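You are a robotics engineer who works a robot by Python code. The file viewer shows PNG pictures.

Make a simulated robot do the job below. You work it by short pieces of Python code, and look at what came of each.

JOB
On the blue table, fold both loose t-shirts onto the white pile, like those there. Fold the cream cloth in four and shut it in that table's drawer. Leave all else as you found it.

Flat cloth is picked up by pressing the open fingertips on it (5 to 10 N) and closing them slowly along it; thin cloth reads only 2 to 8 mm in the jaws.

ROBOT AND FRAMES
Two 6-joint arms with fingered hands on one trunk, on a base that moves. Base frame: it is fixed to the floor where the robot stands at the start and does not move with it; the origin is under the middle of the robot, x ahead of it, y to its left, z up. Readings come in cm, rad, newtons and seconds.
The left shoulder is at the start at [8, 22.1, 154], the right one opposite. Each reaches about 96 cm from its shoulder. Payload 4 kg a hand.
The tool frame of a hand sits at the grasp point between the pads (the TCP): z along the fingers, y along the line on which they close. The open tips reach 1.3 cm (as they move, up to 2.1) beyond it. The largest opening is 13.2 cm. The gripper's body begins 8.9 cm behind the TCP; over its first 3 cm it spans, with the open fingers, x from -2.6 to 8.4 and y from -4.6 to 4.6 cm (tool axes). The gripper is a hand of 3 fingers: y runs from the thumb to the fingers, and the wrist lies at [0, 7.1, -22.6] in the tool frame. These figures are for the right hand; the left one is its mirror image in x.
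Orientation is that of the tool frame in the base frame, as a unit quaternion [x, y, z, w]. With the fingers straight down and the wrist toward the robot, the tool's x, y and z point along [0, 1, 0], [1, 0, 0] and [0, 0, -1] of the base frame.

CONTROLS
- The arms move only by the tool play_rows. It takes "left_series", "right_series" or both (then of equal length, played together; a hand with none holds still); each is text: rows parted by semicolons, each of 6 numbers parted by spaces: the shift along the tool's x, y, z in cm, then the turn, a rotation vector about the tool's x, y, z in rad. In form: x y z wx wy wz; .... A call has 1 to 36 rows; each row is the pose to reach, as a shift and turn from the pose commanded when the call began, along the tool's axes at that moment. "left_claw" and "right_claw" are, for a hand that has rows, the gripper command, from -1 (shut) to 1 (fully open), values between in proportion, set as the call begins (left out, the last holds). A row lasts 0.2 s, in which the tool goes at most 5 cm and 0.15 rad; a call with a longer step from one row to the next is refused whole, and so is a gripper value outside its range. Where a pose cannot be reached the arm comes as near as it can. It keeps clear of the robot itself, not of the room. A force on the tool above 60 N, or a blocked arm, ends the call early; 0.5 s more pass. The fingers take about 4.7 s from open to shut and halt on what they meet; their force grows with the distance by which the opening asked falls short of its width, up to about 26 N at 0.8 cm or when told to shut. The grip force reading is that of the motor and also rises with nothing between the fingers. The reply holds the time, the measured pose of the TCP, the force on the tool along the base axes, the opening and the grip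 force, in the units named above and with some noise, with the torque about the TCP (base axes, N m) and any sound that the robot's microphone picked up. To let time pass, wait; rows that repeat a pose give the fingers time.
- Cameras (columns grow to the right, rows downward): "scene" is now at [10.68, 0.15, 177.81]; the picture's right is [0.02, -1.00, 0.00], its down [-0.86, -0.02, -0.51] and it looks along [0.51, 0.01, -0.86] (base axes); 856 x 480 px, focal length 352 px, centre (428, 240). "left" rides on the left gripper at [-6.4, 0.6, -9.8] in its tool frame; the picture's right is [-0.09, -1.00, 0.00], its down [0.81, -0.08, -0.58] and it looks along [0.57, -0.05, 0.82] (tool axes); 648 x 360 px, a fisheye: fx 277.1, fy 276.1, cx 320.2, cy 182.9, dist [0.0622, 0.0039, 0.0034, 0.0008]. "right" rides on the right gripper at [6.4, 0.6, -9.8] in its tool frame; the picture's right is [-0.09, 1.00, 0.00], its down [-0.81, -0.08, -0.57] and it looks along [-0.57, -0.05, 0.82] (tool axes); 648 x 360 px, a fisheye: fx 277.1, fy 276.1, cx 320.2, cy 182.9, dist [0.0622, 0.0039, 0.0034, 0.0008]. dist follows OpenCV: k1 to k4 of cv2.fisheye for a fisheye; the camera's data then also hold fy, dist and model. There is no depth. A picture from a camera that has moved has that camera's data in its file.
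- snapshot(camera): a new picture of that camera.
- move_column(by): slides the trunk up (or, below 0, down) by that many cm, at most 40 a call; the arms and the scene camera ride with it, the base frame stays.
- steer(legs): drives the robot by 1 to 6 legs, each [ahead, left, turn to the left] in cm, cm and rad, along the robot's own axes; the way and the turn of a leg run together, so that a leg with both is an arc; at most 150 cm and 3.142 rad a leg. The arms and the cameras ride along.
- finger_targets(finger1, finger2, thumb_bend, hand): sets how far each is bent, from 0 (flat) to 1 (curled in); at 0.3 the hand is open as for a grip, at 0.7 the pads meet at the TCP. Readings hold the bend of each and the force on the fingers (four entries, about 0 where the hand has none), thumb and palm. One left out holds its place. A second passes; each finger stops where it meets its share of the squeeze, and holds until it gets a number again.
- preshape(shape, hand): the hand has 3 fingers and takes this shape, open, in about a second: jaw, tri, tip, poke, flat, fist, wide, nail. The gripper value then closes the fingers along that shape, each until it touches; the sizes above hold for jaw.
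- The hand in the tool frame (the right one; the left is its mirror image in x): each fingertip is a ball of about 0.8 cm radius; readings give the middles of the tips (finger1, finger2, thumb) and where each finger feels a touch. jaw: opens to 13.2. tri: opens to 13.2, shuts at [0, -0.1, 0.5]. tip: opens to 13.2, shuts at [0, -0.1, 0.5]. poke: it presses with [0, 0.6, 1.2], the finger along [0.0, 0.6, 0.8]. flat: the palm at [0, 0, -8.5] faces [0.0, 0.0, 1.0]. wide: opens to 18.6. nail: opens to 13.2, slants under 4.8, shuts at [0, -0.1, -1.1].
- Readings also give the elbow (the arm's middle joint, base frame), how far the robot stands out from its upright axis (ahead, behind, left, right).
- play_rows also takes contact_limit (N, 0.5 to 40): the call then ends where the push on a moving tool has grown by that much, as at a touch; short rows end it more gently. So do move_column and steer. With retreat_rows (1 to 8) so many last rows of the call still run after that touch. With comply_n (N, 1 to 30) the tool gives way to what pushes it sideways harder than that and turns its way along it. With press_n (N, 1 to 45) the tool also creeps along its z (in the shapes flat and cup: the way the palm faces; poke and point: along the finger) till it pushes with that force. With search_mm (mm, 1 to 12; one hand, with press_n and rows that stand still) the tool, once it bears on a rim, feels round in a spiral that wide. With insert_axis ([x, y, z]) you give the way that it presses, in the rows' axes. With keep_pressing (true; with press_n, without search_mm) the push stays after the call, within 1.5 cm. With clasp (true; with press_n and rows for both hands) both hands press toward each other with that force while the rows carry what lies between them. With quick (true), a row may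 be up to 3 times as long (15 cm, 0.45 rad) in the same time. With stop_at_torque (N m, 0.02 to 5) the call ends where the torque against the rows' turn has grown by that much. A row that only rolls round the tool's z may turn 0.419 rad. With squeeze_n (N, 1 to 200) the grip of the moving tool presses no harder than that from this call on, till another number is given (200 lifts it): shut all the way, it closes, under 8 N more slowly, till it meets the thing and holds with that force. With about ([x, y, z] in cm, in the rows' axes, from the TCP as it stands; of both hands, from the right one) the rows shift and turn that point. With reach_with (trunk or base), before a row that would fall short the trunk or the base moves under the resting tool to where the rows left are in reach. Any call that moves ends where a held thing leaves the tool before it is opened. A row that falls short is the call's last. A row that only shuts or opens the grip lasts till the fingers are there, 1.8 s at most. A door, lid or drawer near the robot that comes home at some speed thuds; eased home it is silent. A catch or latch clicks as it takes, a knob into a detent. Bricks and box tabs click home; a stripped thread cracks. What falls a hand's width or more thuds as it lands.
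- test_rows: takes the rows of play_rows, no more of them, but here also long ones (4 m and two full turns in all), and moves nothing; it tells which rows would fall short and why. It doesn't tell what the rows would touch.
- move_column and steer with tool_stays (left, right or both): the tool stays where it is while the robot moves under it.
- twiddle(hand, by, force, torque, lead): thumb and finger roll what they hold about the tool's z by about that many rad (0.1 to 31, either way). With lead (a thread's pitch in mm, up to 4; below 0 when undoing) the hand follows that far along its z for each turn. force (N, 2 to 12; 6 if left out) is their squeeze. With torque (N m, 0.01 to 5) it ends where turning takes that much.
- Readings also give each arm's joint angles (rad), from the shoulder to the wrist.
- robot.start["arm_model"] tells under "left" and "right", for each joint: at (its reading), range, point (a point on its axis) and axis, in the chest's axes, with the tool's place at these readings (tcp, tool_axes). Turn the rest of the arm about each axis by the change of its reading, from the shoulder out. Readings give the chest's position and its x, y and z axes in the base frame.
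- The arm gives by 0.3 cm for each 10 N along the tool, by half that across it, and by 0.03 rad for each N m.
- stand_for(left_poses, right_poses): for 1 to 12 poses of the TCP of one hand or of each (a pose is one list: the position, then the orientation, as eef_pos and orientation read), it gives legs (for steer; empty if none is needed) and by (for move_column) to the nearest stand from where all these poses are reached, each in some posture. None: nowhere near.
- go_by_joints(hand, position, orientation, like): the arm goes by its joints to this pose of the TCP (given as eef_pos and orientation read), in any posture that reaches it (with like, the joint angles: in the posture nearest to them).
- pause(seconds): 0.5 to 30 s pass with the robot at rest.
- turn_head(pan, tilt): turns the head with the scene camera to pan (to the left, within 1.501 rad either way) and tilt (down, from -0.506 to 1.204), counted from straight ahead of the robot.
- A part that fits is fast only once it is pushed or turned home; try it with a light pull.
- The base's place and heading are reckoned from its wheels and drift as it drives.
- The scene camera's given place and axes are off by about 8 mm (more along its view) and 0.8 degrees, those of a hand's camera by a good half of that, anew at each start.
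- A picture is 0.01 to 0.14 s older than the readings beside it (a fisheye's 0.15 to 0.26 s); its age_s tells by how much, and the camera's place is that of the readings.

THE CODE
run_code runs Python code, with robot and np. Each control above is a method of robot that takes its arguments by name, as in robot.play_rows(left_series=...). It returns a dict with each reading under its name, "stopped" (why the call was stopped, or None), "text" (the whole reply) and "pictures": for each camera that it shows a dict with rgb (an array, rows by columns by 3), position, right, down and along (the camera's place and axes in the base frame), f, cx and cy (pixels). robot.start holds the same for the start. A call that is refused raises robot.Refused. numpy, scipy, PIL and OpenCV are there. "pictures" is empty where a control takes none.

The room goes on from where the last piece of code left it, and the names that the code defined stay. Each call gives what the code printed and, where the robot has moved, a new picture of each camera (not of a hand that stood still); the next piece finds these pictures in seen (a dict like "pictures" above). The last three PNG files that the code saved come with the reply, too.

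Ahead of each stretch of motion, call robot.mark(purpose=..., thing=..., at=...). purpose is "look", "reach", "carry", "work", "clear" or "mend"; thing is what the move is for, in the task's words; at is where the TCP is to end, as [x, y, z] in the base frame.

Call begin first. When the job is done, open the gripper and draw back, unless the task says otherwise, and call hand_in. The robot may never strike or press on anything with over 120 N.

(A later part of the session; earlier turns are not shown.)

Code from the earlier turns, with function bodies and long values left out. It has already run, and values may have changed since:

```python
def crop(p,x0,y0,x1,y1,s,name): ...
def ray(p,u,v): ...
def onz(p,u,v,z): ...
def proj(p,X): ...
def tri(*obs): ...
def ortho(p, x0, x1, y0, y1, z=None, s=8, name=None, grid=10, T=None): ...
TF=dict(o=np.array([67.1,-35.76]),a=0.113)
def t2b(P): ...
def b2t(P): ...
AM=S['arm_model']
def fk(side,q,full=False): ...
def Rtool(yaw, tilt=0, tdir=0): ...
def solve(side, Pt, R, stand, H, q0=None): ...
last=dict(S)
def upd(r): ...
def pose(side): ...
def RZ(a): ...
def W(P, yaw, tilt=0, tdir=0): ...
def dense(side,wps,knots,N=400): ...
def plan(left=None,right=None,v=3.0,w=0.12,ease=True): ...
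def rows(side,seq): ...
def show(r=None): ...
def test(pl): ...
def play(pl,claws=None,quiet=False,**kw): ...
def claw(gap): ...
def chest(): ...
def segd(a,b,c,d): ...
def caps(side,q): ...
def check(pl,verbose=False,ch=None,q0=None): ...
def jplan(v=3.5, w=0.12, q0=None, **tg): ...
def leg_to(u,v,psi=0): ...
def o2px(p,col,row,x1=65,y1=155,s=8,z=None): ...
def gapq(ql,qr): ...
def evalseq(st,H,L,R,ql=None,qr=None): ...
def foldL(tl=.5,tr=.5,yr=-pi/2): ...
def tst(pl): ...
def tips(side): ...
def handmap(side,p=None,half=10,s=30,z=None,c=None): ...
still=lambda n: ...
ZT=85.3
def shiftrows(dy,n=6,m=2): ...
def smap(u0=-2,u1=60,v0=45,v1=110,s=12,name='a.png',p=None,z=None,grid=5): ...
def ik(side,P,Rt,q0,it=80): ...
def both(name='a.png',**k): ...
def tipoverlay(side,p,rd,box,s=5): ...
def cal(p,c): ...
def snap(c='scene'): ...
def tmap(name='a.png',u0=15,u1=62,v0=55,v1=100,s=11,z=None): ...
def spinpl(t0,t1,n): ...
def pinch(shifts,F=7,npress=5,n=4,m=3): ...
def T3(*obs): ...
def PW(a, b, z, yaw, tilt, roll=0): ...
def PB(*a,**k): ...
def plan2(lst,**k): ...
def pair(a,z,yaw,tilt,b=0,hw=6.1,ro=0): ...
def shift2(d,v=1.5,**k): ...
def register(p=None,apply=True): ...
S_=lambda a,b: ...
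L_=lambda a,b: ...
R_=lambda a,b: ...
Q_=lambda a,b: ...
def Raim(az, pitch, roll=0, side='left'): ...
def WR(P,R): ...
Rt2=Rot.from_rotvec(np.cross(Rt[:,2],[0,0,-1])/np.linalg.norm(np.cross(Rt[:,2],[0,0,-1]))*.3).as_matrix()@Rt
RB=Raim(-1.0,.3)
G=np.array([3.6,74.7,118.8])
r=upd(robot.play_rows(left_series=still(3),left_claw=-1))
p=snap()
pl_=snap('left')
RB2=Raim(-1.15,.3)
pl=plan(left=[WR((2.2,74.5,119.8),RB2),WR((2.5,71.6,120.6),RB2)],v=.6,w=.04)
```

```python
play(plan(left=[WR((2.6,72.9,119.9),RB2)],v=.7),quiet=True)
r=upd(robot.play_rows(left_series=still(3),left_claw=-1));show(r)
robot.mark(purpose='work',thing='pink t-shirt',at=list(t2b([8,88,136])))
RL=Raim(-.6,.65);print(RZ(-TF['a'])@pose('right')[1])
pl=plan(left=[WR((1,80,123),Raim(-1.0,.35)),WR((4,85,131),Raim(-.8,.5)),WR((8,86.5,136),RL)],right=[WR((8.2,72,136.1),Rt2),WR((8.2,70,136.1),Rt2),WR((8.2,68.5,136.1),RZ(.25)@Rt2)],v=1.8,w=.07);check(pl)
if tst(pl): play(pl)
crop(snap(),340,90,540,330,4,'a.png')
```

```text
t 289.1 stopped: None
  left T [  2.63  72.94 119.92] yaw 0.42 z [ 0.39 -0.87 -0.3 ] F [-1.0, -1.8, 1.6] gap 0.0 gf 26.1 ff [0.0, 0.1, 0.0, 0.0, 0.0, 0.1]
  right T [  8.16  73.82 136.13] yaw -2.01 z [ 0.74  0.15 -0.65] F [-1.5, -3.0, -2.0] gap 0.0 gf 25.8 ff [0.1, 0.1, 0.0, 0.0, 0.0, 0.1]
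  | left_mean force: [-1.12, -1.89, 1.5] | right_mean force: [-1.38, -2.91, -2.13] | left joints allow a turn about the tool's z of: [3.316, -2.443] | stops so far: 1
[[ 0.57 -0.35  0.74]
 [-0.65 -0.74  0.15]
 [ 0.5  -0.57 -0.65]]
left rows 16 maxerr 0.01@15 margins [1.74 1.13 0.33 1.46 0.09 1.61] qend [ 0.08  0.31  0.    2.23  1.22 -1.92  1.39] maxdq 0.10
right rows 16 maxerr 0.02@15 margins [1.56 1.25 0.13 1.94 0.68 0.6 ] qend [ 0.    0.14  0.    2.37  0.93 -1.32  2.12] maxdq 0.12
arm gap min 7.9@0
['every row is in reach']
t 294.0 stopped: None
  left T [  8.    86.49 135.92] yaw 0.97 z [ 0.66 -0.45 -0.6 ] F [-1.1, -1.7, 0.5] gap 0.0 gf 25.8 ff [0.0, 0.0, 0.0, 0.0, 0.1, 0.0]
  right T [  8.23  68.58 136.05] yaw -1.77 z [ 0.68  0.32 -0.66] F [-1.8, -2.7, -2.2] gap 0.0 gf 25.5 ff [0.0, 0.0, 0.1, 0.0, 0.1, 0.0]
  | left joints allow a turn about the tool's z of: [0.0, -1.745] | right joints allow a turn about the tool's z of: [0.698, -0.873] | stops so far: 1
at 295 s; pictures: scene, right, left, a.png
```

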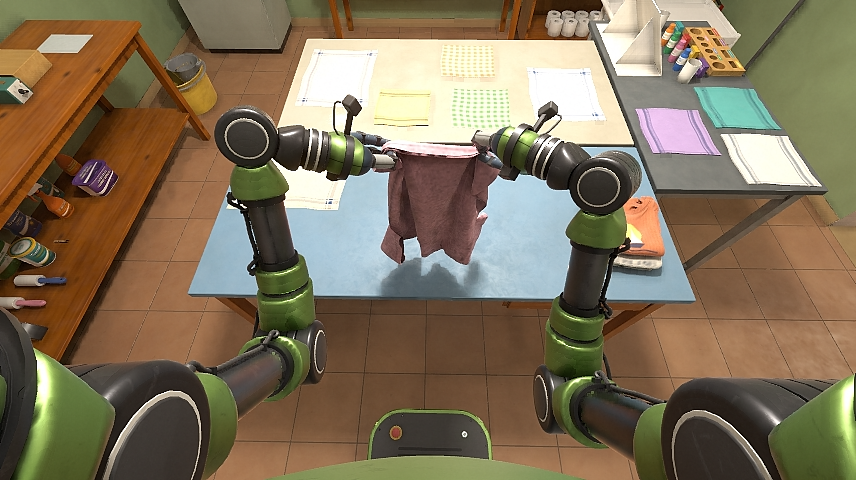

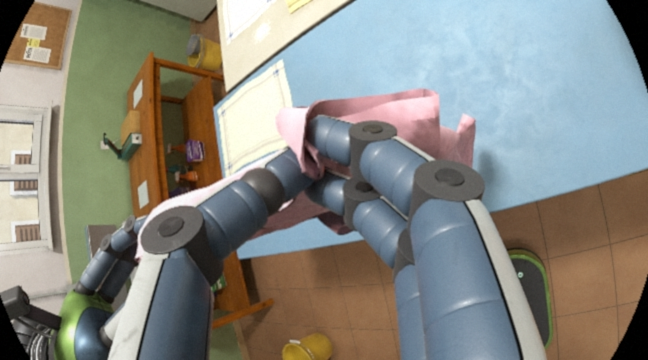

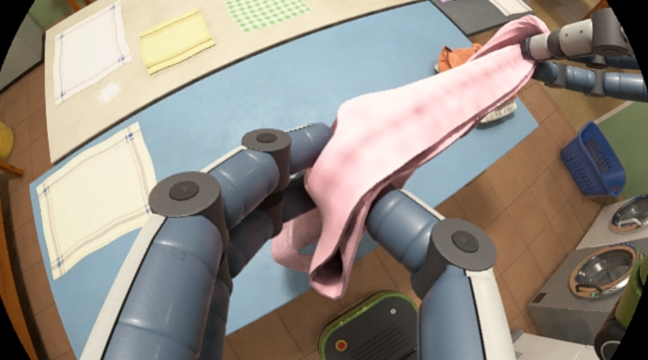

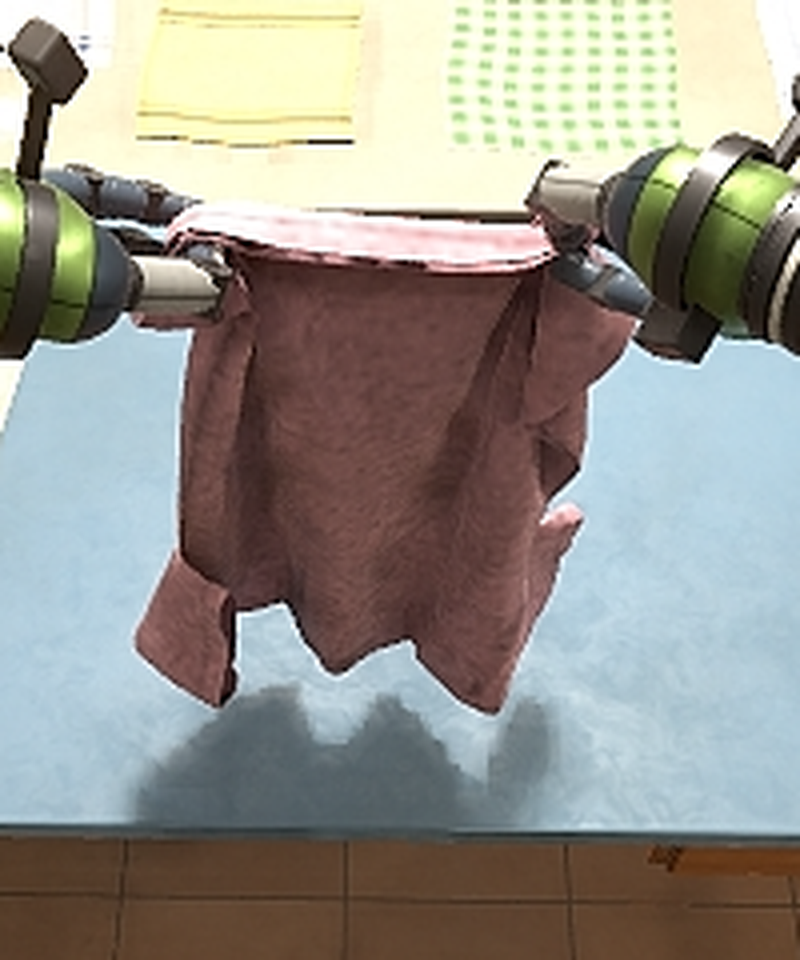

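```python
import inspect
show()
from PIL import Image
ps={c:snap(c) for c in ['scene','left','right']}
for c in ps:
    Image.fromarray(ps[c]['rgb']).resize((ps[c]['rgb'].shape[1]*3//2,ps[c]['rgb'].shape[0]*3//2),Image.LANCZOS).save(f'/tmp/s_{c}.png')
```

```text
t 294.0 stopped: None
  left T [  8.    86.49 135.92] yaw 0.97 z [ 0.66 -0.45 -0.6 ] F [-1.1, -1.7, 0.5] gap 0.0 gf 25.8 ff [0.0, 0.0, 0.0, 0.0, 0.1, 0.0]
  right T [  8.23  68.58 136.05] yaw -1.77 z [ 0.68  0.32 -0.66] F [-1.8, -2.7, -2.2] gap 0.0 gf 25.5 ff [0.0, 0.0, 0.1, 0.0, 0.1, 0.0]
  | left joints allow a turn about the tool's z of: [0.0, -1.745] | right joints allow a turn about the tool's z of: [0.698, -0.873] | stops so far: 1
<lambda> (n)
at 298 s; pictures: s_scene.png, s_left.png, s_right.png
```

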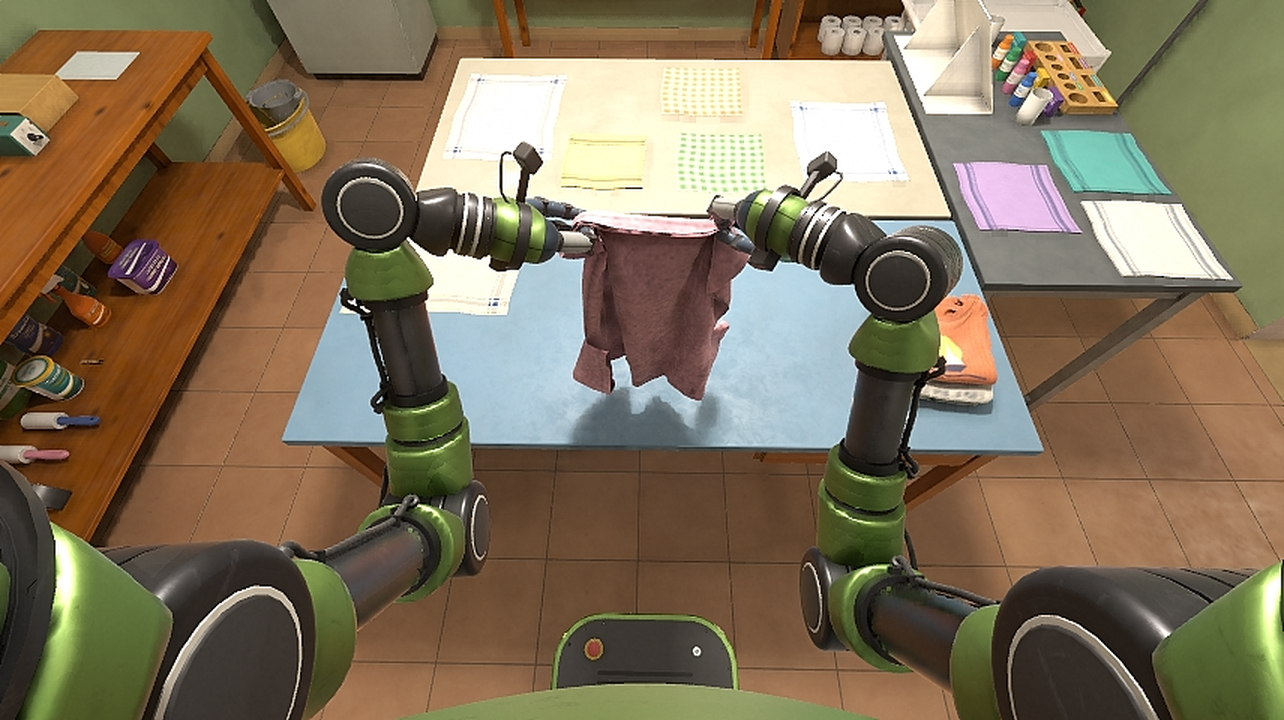

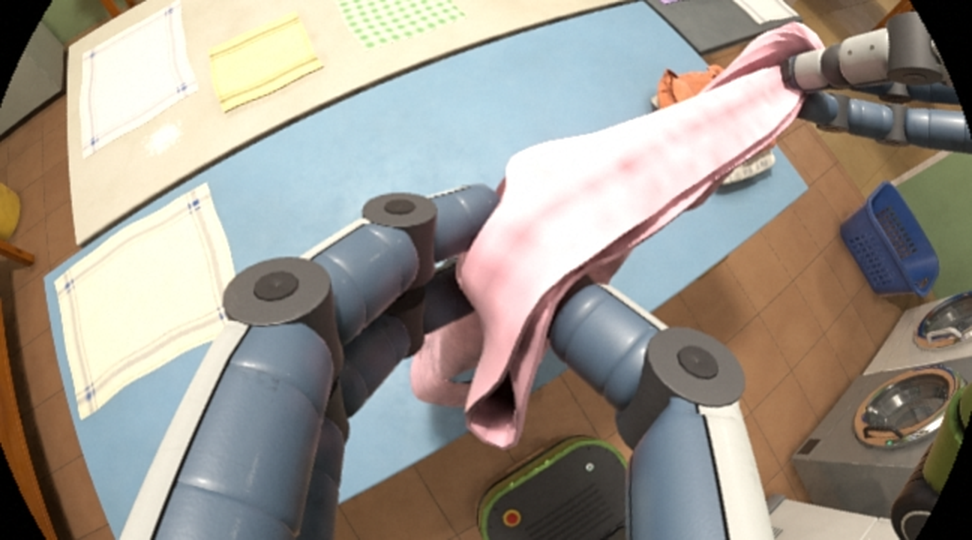

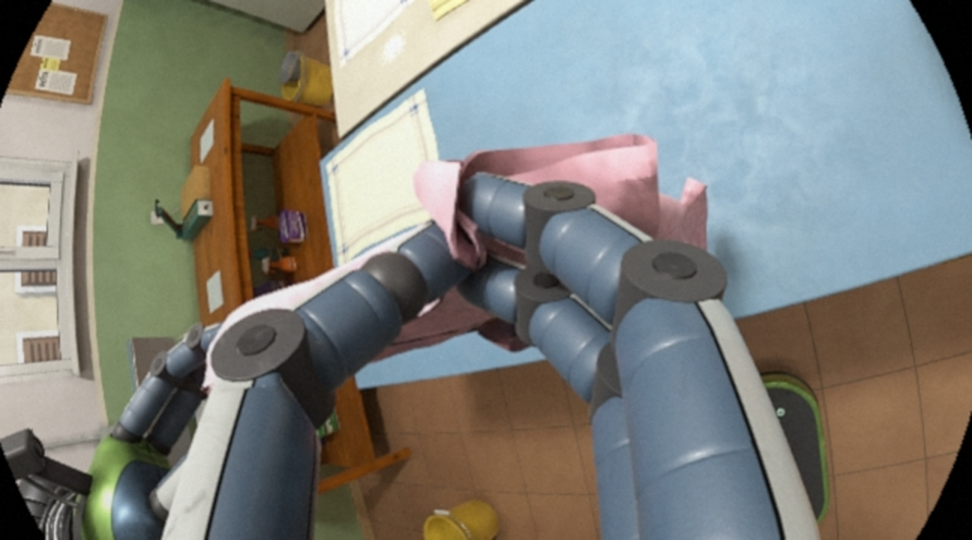

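```python
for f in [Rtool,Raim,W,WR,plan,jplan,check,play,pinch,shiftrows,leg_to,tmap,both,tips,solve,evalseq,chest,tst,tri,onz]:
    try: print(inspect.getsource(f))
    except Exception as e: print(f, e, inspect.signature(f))
crop(ps['scene'],350,110,530,310,5,'/tmp/a.png')
print(TF)
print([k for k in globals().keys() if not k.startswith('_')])
```

```text
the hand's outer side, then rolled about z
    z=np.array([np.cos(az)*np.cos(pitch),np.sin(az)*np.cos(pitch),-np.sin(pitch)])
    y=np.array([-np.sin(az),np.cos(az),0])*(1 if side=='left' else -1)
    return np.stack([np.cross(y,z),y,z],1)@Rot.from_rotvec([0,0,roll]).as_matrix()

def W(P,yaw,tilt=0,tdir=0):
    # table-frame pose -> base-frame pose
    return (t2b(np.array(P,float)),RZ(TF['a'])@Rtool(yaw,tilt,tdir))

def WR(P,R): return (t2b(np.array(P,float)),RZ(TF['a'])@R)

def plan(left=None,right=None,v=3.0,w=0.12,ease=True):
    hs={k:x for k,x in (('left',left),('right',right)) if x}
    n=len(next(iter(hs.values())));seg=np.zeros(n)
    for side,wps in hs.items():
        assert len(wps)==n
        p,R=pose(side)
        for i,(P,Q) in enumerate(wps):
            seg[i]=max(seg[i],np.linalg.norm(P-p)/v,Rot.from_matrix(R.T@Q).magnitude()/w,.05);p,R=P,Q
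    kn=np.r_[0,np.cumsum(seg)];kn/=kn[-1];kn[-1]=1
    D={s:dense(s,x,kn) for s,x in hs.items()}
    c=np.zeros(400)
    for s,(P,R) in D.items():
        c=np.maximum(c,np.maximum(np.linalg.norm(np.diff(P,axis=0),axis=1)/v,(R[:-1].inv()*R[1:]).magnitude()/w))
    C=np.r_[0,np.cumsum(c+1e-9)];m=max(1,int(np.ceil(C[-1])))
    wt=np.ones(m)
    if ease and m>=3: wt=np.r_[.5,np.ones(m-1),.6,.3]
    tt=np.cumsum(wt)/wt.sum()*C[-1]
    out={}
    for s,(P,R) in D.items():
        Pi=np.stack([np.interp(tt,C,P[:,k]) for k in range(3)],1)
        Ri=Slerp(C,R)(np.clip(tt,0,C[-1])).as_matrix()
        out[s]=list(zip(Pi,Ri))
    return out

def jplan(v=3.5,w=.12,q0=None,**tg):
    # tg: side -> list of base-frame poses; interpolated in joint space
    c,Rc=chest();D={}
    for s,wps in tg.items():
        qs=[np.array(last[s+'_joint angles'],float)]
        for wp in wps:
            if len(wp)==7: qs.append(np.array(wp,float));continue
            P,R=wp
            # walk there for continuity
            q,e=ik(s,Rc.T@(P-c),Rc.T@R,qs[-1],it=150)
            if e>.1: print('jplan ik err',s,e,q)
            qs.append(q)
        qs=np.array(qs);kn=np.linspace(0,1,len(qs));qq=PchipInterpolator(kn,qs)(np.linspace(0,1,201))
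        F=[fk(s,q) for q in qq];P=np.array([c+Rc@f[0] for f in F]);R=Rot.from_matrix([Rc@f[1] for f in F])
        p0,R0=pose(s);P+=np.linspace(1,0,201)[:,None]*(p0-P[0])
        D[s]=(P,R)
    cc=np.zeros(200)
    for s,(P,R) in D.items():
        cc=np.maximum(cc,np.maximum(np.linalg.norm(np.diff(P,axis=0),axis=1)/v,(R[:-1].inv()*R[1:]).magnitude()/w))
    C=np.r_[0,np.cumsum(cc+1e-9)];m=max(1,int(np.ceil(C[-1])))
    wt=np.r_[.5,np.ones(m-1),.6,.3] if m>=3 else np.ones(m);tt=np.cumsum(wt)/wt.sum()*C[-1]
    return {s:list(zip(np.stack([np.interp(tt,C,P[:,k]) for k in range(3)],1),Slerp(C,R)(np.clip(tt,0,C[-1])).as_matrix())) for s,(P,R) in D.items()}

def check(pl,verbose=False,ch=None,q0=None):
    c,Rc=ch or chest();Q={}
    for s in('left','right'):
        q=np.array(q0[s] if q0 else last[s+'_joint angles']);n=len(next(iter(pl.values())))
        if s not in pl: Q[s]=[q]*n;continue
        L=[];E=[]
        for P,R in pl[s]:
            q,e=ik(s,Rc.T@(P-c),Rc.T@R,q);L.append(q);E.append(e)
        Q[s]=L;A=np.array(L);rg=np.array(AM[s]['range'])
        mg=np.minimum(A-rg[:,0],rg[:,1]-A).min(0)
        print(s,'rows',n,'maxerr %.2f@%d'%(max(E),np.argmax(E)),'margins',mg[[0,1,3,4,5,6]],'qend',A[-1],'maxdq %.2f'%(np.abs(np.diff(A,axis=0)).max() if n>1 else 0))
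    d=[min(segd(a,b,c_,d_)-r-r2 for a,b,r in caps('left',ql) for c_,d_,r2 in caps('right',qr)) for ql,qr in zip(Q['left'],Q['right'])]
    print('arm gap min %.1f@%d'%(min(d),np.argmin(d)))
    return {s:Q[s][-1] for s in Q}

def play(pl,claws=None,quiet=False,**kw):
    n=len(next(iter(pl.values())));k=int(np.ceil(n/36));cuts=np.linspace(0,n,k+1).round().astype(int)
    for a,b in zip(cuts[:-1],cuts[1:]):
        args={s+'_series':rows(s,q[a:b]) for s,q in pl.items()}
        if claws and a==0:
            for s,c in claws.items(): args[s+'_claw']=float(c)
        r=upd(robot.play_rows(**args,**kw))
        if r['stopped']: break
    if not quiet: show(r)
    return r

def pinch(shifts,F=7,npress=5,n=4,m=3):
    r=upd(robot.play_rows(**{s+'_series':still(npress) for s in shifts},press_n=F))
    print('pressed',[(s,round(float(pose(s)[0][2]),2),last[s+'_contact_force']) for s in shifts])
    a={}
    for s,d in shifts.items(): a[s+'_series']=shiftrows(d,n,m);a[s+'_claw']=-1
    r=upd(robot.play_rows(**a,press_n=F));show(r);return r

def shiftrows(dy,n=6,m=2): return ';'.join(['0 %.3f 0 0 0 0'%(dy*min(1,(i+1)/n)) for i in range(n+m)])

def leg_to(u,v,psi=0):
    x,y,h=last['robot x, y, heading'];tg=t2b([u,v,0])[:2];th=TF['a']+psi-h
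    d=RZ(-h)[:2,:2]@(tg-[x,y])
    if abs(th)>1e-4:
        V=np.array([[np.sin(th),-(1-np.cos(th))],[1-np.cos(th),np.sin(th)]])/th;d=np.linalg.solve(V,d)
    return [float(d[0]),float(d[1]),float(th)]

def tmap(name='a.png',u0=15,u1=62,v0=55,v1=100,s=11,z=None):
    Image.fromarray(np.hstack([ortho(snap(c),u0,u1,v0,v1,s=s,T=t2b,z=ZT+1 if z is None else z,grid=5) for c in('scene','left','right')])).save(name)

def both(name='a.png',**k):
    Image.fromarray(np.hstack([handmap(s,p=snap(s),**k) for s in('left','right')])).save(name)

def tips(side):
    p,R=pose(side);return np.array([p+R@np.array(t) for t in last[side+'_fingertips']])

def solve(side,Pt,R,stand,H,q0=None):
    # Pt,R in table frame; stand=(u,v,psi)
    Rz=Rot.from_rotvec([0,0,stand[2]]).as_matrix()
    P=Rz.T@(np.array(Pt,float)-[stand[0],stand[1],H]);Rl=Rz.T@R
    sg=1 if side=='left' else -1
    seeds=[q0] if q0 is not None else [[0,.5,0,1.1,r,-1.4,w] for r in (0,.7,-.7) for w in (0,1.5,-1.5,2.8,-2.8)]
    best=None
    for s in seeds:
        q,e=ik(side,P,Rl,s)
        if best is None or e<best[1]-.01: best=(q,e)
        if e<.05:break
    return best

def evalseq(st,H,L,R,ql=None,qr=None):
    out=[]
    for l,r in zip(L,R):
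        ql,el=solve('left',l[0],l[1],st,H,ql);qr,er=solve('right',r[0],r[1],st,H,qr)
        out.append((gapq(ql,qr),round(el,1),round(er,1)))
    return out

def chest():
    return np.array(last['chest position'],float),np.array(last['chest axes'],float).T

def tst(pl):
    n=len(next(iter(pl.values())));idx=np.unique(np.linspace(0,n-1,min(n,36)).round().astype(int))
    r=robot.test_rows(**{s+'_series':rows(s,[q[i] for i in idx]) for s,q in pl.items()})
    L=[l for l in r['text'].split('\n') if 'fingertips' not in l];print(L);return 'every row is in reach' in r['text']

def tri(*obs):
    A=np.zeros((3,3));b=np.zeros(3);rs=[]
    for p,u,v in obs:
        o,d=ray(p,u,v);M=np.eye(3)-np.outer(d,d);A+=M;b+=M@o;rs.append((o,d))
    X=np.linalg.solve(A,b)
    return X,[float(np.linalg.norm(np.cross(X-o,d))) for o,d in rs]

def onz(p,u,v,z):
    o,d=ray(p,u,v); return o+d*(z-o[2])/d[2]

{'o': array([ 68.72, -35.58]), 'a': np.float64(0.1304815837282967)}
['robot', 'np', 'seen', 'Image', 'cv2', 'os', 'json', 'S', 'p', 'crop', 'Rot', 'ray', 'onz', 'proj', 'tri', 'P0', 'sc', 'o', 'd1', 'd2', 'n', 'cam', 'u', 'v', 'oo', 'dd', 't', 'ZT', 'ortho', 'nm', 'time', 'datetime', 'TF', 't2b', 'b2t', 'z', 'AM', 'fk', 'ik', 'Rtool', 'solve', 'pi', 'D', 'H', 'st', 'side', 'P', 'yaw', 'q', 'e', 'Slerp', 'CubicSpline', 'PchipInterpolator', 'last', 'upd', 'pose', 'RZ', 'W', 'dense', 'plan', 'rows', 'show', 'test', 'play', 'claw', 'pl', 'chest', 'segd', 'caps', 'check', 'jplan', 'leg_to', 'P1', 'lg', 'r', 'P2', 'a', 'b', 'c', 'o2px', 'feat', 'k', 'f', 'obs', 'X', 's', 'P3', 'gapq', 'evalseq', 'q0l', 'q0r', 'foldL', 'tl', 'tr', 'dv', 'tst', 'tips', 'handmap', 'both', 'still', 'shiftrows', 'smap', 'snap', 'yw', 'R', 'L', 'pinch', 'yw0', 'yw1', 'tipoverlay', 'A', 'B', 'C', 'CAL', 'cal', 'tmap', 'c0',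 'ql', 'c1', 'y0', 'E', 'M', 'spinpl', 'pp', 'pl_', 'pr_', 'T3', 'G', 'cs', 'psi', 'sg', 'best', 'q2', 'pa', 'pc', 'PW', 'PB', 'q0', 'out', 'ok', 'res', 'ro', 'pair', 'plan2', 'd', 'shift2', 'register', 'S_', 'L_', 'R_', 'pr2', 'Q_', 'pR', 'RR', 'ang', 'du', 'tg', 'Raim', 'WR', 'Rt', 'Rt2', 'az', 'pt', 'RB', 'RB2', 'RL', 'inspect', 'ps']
at 298 s; pictures: a.png
```

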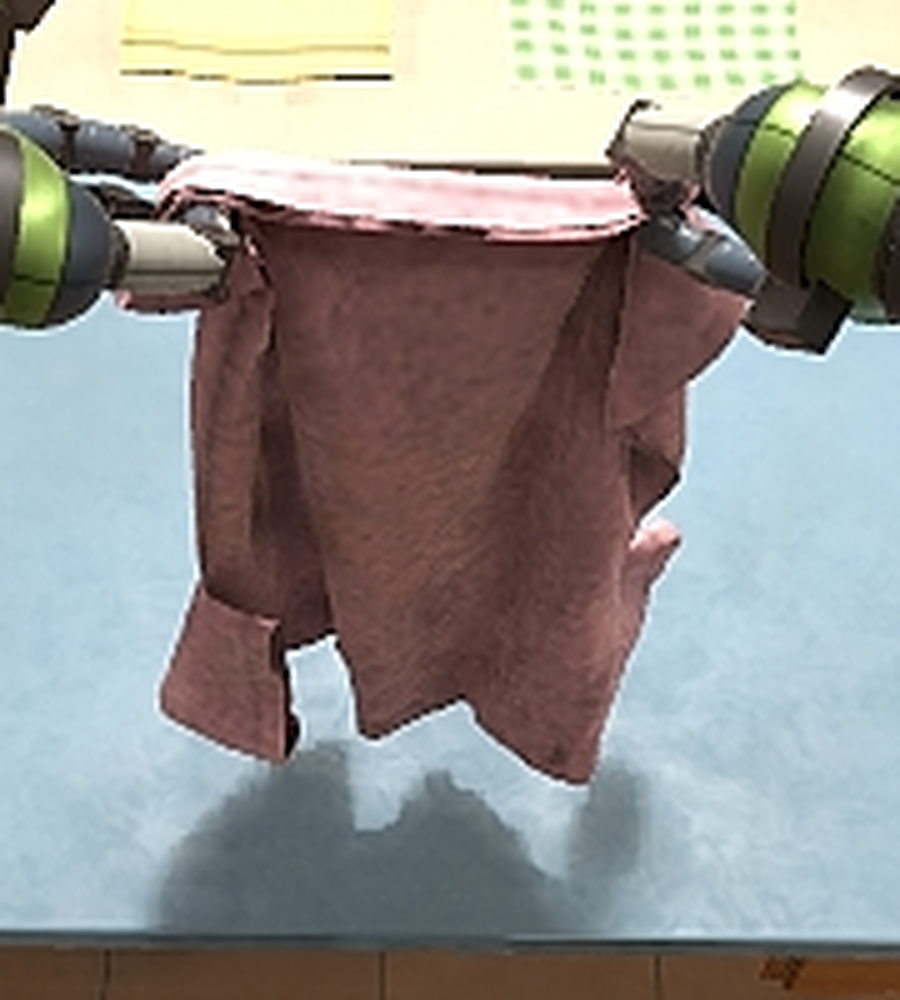

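```python
print(last['robot x, y, heading'], b2t(np.r_[last['robot x, y, heading'][:2],0]), chest()[0], {k:v for k,v in last.items() if 'stands' in k or 'out' in k})
print(np.array(AM['left']['range']), last['left_joint angles'], last['right_joint angles'])
ql0=np.array(last['left_joint angles']);qr0=np.array(last['right_joint angles'])
for ahead,rel in [(43,-34),(43,-40),(43,-48),(46,-40),(50,-40),(78,-53)]:
  for az,pt in [(.6,.65),(.5,.95),(.4,1.2),(.3,1.45)]:
    L=((ahead,9,rel),Raim(-az,pt));R=((ahead,-9,rel),Raim(az,pt,side='right'))
    ql,el=solve('left',L[0],L[1],(0,0,0),0,ql0);qr,er=solve('right',R[0],R[1],(0,0,0),0,qr0)
    print(ahead,rel,az,pt,round(el,2),round(er,2),round(gapq(ql,qr),1),ql)
```

```text
[10.6, 35.1, 0.126] [-48.43  77.64   0.  ] [ 11.14  35.28 157.99] {'stands out': [59.0, 29.0, 31.0, 29.0], "left joints allow a turn about the tool's z of": [0.0, -1.745], "right joints allow a turn about the tool's z of": [0.698, -0.873], 'left hand out of reach, approached as far as the arm can': 'row 10 (row 10: the arm is stretched; short by 0.5 cm and 0.0 rad)'}
[[-1.87  1.87]
 [-1.15  2.16]
 [ 0.    0.  ]
 [ 0.03  2.57]
 [-2.86  2.86]
 [-2.01  2.01]
 [-3.    3.  ]] [0.079, 0.302, 0.0, 2.248, 1.222, -1.915, 1.389] [-0.003, 0.141, 0.0, 2.386, 0.916, -1.33, 2.135]
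Traceback (most recent call last):
  File "code107", line 8, in <module>
    print(ahead,rel,az,pt,round(el,2),round(er,2),round(gapq(ql,qr),1),ql)
                                                  ~~~~~^^^^^^^^^^^^^^^
TypeError: type tuple doesn't define __round__ method
at 298 s; pictures: none, as the robot has not moved
```

```python
for ahead,rel in [(43,-34),(43,-40),(43,-48),(46,-40),(50,-40),(78,-53)]:
  for az,pt in [(.6,.65),(.5,.95),(.4,1.2),(.3,1.45)]:
    L=((ahead,9,rel),Raim(-az,pt));R=((ahead,-9,rel),Raim(az,pt,side='right'))
    ql,el=solve('left',L[0],L[1],(0,0,0),0,ql0);qr,er=solve('right',R[0],R[1],(0,0,0),0,qr0)
    print(ahead,rel,az,pt,round(el,2),round(er,2),gapq(ql,qr),ql)
```

```text
43 -34 0.6 0.65 0.0 0.0 (np.float64(12.0), (4, 4)) [ 0.12 -0.24  0.    2.44  1.15 -1.82  1.04]
43 -34 0.5 0.95 0.02 0.01 (np.float64(12.0), (4, 4)) [-0.02 -0.08  0.    2.46  0.99 -1.96  1.46]
43 -34 0.4 1.2 2.72 2.71 (np.float64(10.0), (4, 4)) [-0.11  0.06  0.    2.39  0.94 -2.01  1.79]
43 -34 0.3 1.45 6.32 6.31 (np.float64(6.4), (4, 4)) [-0.15  0.2   0.    2.28  0.95 -2.01  2.08]
43 -40 0.6 0.65 0.0 0.0 (np.float64(12.0), (4, 4)) [ 0.12 -0.32  0.    2.31  1.11 -1.73  0.85]
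43 -40 0.5 0.95 0.0 0.0 (np.float64(12.0), (4, 4)) [-0.02 -0.19  0.    2.35  0.93 -1.84  1.28]
43 -40 0.4 1.2 0.02 0.0 (np.float64(11.8), (3, 3)) [-0.11 -0.05  0.    2.31  0.85 -1.97  1.61]
43 -40 0.3 1.45 2.49 2.48 (np.float64(8.6), (3, 3)) [-0.16  0.08  0.    2.2   0.85 -2.01  1.89]
43 -48 0.6 0.65 0.0 0.0 (np.float64(12.0), (4, 4)) [ 0.12 -0.36  0.    2.1   1.09 -1.61  0.62]
43 -48 0.5 0.95 0.0 0.0 (np.float64(12.0), (4, 4)) [-0.02 -0.27  0.    2.17  0.9  -1.68  1.07]
43 -48 0.4 1.2 0.01 0.01 (np.float64(11.8), (3, 3)) [-0.11 -0.16  0.    2.15  0.79 -1.79  1.41]
43 -48 0.3 1.45 0.01 0.0 (np.float64(9.7), (3, 3)) [-0.16 -0.02  0.    2.06  0.76 -1.92  1.7 ]
46 -40 0.6 0.65 0.01 0.0 (np.float64(12.0), (4, 4)) [ 0.1  -0.23  0.    2.24  1.11 -1.72  0.87]
46 -40 0.5 0.95 0.0 0.0 (np.float64(12.0), (4, 4)) [-0.02 -0.11  0.    2.27  0.94 -1.84  1.28]
46 -40 0.4 1.2 0.02 0.0 (np.float64(11.8), (3, 3)) [-0.1   0.02  0.    2.22  0.86 -1.97  1.6 ]
46 -40 0.3 1.45 2.29 2.29 (np.float64(8.7), (3, 3)) [-0.14  0.15  0.    2.11  0.84 -2.01  1.87]
50 -40 0.6 0.65 0.0 0.0 (np.float64(12.0), (4, 4)) [ 0.09 -0.13  0.    2.14  1.1  -1.72  0.88]
50 -40 0.5 0.95 0.01 0.0 (np.float64(12.0), (4, 4)) [-0.02 -0.01  0.    2.16  0.94 -1.84  1.28]
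50 -40 0.4 1.2 0.02 0.0 (np.float64(11.8), (3, 3)) [-0.09  0.12  0.    2.1   0.85 -1.96  1.57]
50 -40 0.3 1.45 1.81 1.81 (np.float64(8.9), (3, 3)) [-0.13  0.24  0.    1.98  0.83 -2.01  1.83]
78 -53 0.6 0.65 0.01 0.01 (np.float64(12.0), (4, 4)) [ 0.05  0.75  0.    0.48  1.14 -1.33  0.21]
78 -53 0.5 0.95 0.01 0.01 (np.float64(12.0), (4, 4)) [-0.01  0.81  0.    0.52  0.93 -1.34  0.62]
78 -53 0.4 1.2 8.17 8.15 (np.float64(11.4), (3, 3)) [-0.05  1.01  0.    0.36  0.82 -1.28  0.82]
78 -53 0.3 1.45 21.33 21.32 (np.float64(8.8), (3, 3)) [-0.08  1.18  0.    0.36  0.74 -1.28  1.04]
at 298 s; pictures: none, as the robot has not moved
```

```python
p=ps['scene']
for uv in [(468,266),(425,257.6),(408,262),(382,250),(486,218)]:
    print(uv,[b2t(onz(p,*uv,z)) for z in (88,92,96,105)])
Ra=(Raim(-.55,.8),Raim(.55,.8,side='right'))
Rb=(Raim(-.5,.95),Raim(.5,.95,side='right'))
def PP(u,z,R,vc=77.5,h=9): return [WR((u,vc+h,z),R[0])],[WR((u,vc-h,z),R[1])]
def seq(*a):
    L=[];R_=[]
    for x in a:
        l,r=PP(*x);L+=l;R_+=r
    return dict(left=L,right=R_)
pl=plan(**seq((-3,131,Ra),(-7,120,Rb)),v=2.5);check(pl);tst(pl)
```

```text
(468, 266) [array([ 8.84, 66.7 , 88.  ]), array([ 6.86, 67.18, 92.  ]), array([ 4.88, 67.65, 96.  ]), array([  0.43,  68.72, 105.  ])]
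(425, 257.6) [array([11.45, 79.48, 88.  ]), array([ 9.36, 79.41, 92.  ]), array([ 7.27, 79.34, 96.  ]), array([  2.56,  79.19, 105.  ])]
(408, 262) [array([ 9.89, 84.52, 88.  ]), array([ 7.87, 84.24, 92.  ]), array([ 5.85, 83.95, 96.  ]), array([  1.29,  83.31, 105.  ])]
(382, 250) [array([13.85, 92.6 , 88.  ]), array([11.66, 91.97, 92.  ]), array([ 9.47, 91.34, 96.  ]), array([  4.53,  89.92, 105.  ])]
(486, 218) [array([26.05, 60.2 , 88.  ]), array([23.34, 60.96, 92.  ]), array([20.62, 61.71, 96.  ]), array([ 14.52,  63.4 , 105.  ])]
left rows 15 maxerr 0.02@3 margins [1.79 0.93 0.04 1.64 0.01 1.48] qend [-0.03 -0.22  0.    2.44  0.94 -1.87  1.34] maxdq 0.06
right rows 15 maxerr 0.01@14 margins [1.81 0.94 0.05 1.7  0.01 0.91] qend [-0.02 -0.21  0.    2.44  0.95 -1.88  1.33] maxdq 0.09
arm gap min 11.9@0
['every row is in reach']
at 301 s; pictures: scene
```

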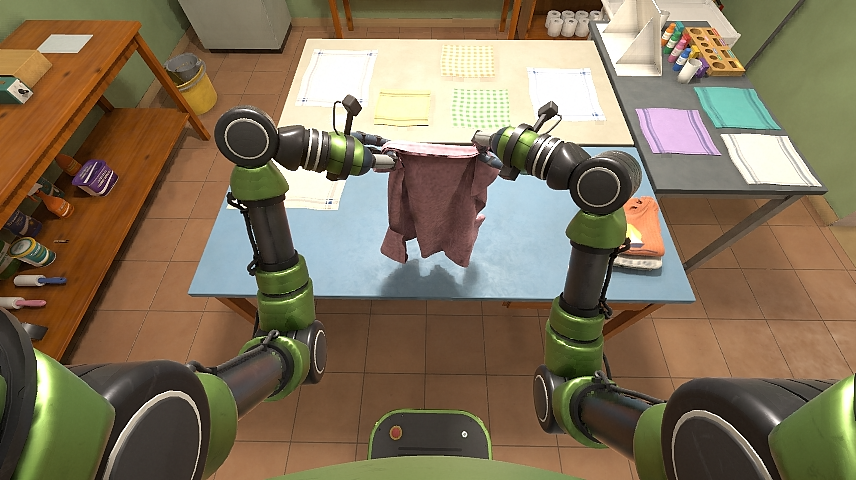

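```python
robot.mark(purpose='work',thing='pink t-shirt (spread it on the table)',at=list(map(float,t2b([-7,77.5,106]))))
pl=plan(**seq((-3.5,131.5,Ra),(-7,121.5,Rb)),v=2.5);check(pl)
if tst(pl):
    play(pl)
    upd(robot.move_column(by=-16));show()
print(chest()[0])
```

```text
left rows 14 maxerr 0.02@3 margins [1.79 0.96 0.02 1.64 0.   1.46] qend [-0.03 -0.19  0.    2.47  0.96 -1.9   1.38] maxdq 0.06
right rows 14 maxerr 0.10@8 margins [1.81 0.97 0.03 1.69 0.   0.91] qend [-0.02 -0.19  0.    2.47  0.97 -1.91  1.38] maxdq 0.09
arm gap min 11.9@0
['every row is in reach']
t 304.8 stopped: None
  left T [ -7.06  86.52 121.5 ] yaw 1.07 z [ 0.51 -0.28 -0.81] F [-0.7, -2.0, 0.6] gap 0.0 gf 26.0 ff [0.0, 0.0, 0.0, 0.1, 0.1, 0.0]
  right T [ -6.93  68.49 121.49] yaw -1.07 z [ 0.51  0.28 -0.81] F [-1.8, -0.9, -1.9] gap 0.0 gf 25.8 ff [0.0, 0.0, 0.0, 0.0, 0.1, 0.0]
  | left joints allow a turn about the tool's z of: [0.175, -1.571] | right joints allow a turn about the tool's z of: [1.571, 0.0] | stops so far: 1
t 307.6 stopped: None
  left T [ -7.08  86.53 105.64] yaw 1.07 z [ 0.51 -0.28 -0.81] F [-0.4, -1.5, 0.8] gap 0.0 gf 25.6 ff [0.0, 0.1, 0.0, 0.1, 0.0, 0.1]
  right T [ -6.93  68.53 105.6 ] yaw -1.07 z [ 0.51  0.28 -0.81] F [-2.4, -1.5, -1.9] gap 0.0 gf 25.6 ff [0.0, 0.0, 0.0, 0.1, 0.0, 0.0]
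  | stops so far: 1
[ 10.95  35.25 142.02]
at 308 s; pictures: scene, right, left
```

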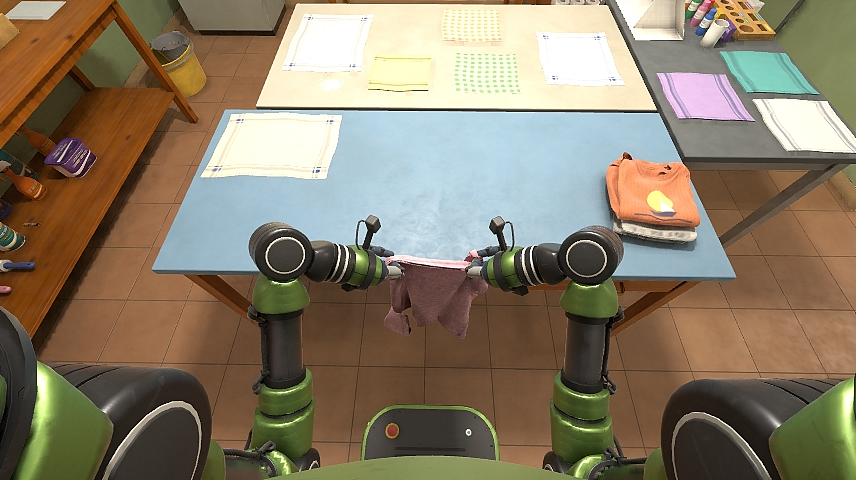

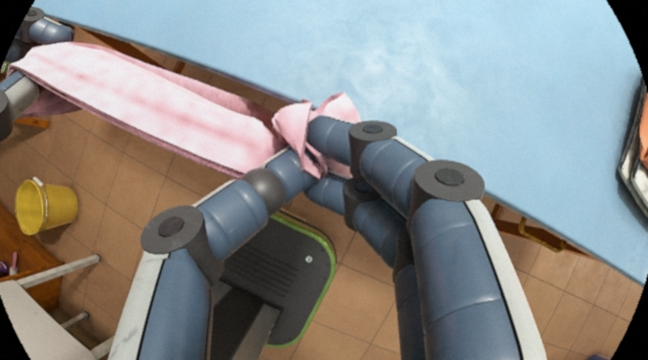

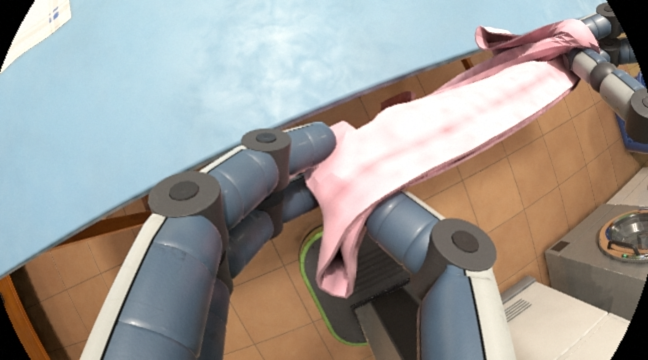

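```python
robot.mark(purpose='work',thing='pink t-shirt (spread it on the table)',at=list(map(float,t2b([52,77.5,90]))))
lg=leg_to(-25,74,0);print(lg)
upd(robot.steer(legs=[lg]));show()
print(register())
show()
pl=plan(**seq((26,99,Rb,76),(42,94,Rb),(50,91,Rb)),v=2.2);check(pl)
Image.fromarray(snap('scene')['rgb']).save('/tmp/a.png')
if tst(pl): play(pl)
```

```text
[23.440026455512644, -3.5870603812725896, 0.004481583728296712]
t 310.7 stopped: None
  left T [ 16.9   83.32 105.48] yaw 1.08 z [ 0.51 -0.27 -0.82] F [-1.3, -1.8, 0.5] gap 0.0 gf 26.0 ff [0.1, 0.0, 0.1, 0.0, 0.1, 0.0]
  right T [ 17.2   65.27 105.45] yaw -1.06 z [ 0.51  0.28 -0.81] F [-1.7, -1.1, -1.8] gap 0.0 gf 25.8 ff [0.0, 0.0, 0.0, 0.1, 0.0, 0.0]
  | stops so far: 1
reg [0.5479, -0.0038, 0.0045] n 204 58 res 0.14
reg [0.0056, -0.0045, -0.0] n 205 58 res 0.17
None
t 310.7 stopped: None
  left T [ 16.72  83.25 105.48] yaw 1.08 z [ 0.51 -0.28 -0.82] F [-1.3, -1.8, 0.5] gap 0.0 gf 26.0 ff [0.1, 0.0, 0.1, 0.0, 0.1, 0.0]
  right T [ 16.94  65.2  105.45] yaw -1.06 z [ 0.51  0.28 -0.81] F [-1.7, -1.1, -1.8] gap 0.0 gf 25.8 ff [0.0, 0.0, 0.0, 0.1, 0.0, 0.0]
  | stops so far: 1
left rows 19 maxerr 0.02@0 margins [1.81 0.97 0.13 1.9  0.11 1.64] qend [ 0.05  0.6   0.    0.97  0.9  -1.52  0.77] maxdq 0.13
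right rows 19 maxerr 0.02@0 margins [1.79 0.98 0.14 1.91 0.11 1.65] qend [-0.07  0.6   0.    0.96  0.89 -1.43  0.84] maxdq 0.13
arm gap min 12.0@8
['every row is in reach']
t 316.1 stopped: None
  left T [49.88 86.55 91.05] yaw 1.07 z [ 0.51 -0.28 -0.81] F [-1.2, -1.7, 0.9] gap 0.0 gf 26.0 ff [0.1, 0.0, 0.0, 0.1, 0.0, 0.0]
  right T [49.82 68.54 91.06] yaw -1.07 z [ 0.51  0.28 -0.81] F [-1.7, -1.5, -1.8] gap 0.0 gf 26.4 ff [0.1, 0.1, 0.0, 0.0, 0.0, 0.0]
  | left joints allow a turn about the tool's z of: [4.014, -1.745] | right joints allow a turn about the tool's z of: [1.745, -4.189] | stops so far: 1
at 316 s; pictures: scene, right, left, a.png
```

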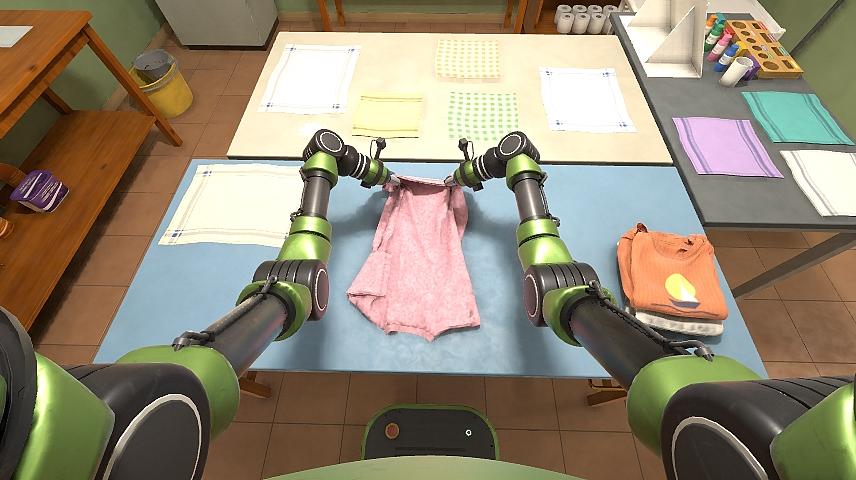

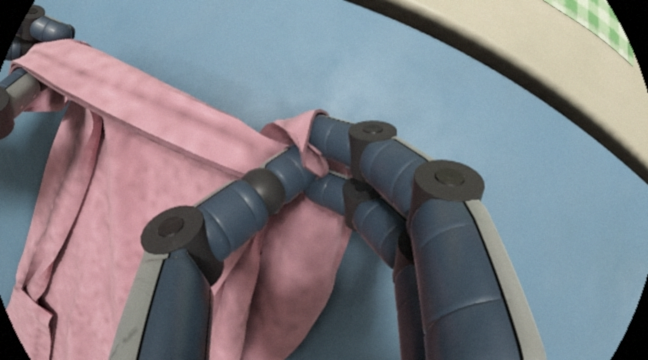

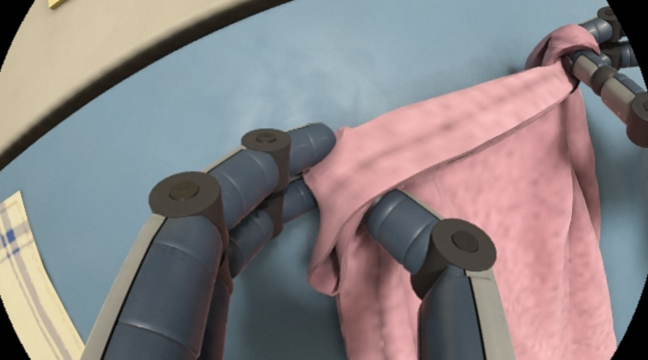

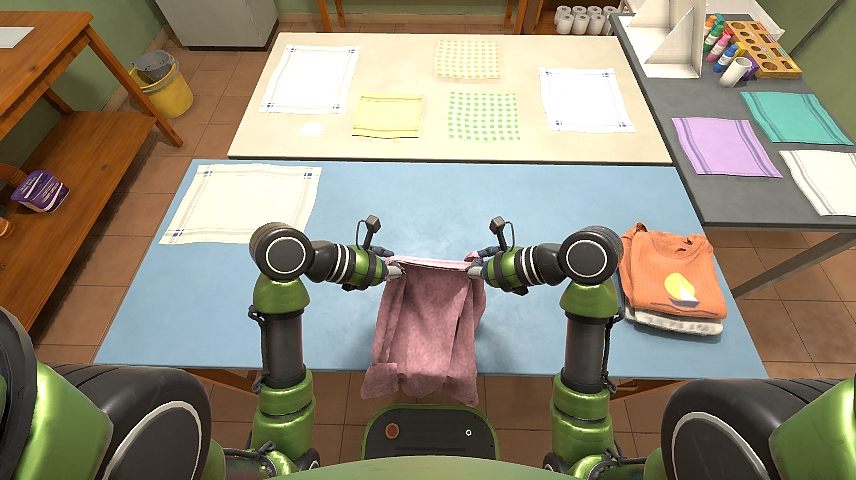

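```python
p=snap('scene')
smap(u0=-2,u1=60,v0=50,v1=105,s=16,name='/tmp/a.png',p=p,z=ZT+.8)
crop(p,330,150,520,355,5,'/tmp/b.png')
tmap('/tmp/c.png',u0=20,u1=60,v0=55,v1=100,s=11)
```

```text
at 316 s; pictures: a.png, b.png, c.png
```

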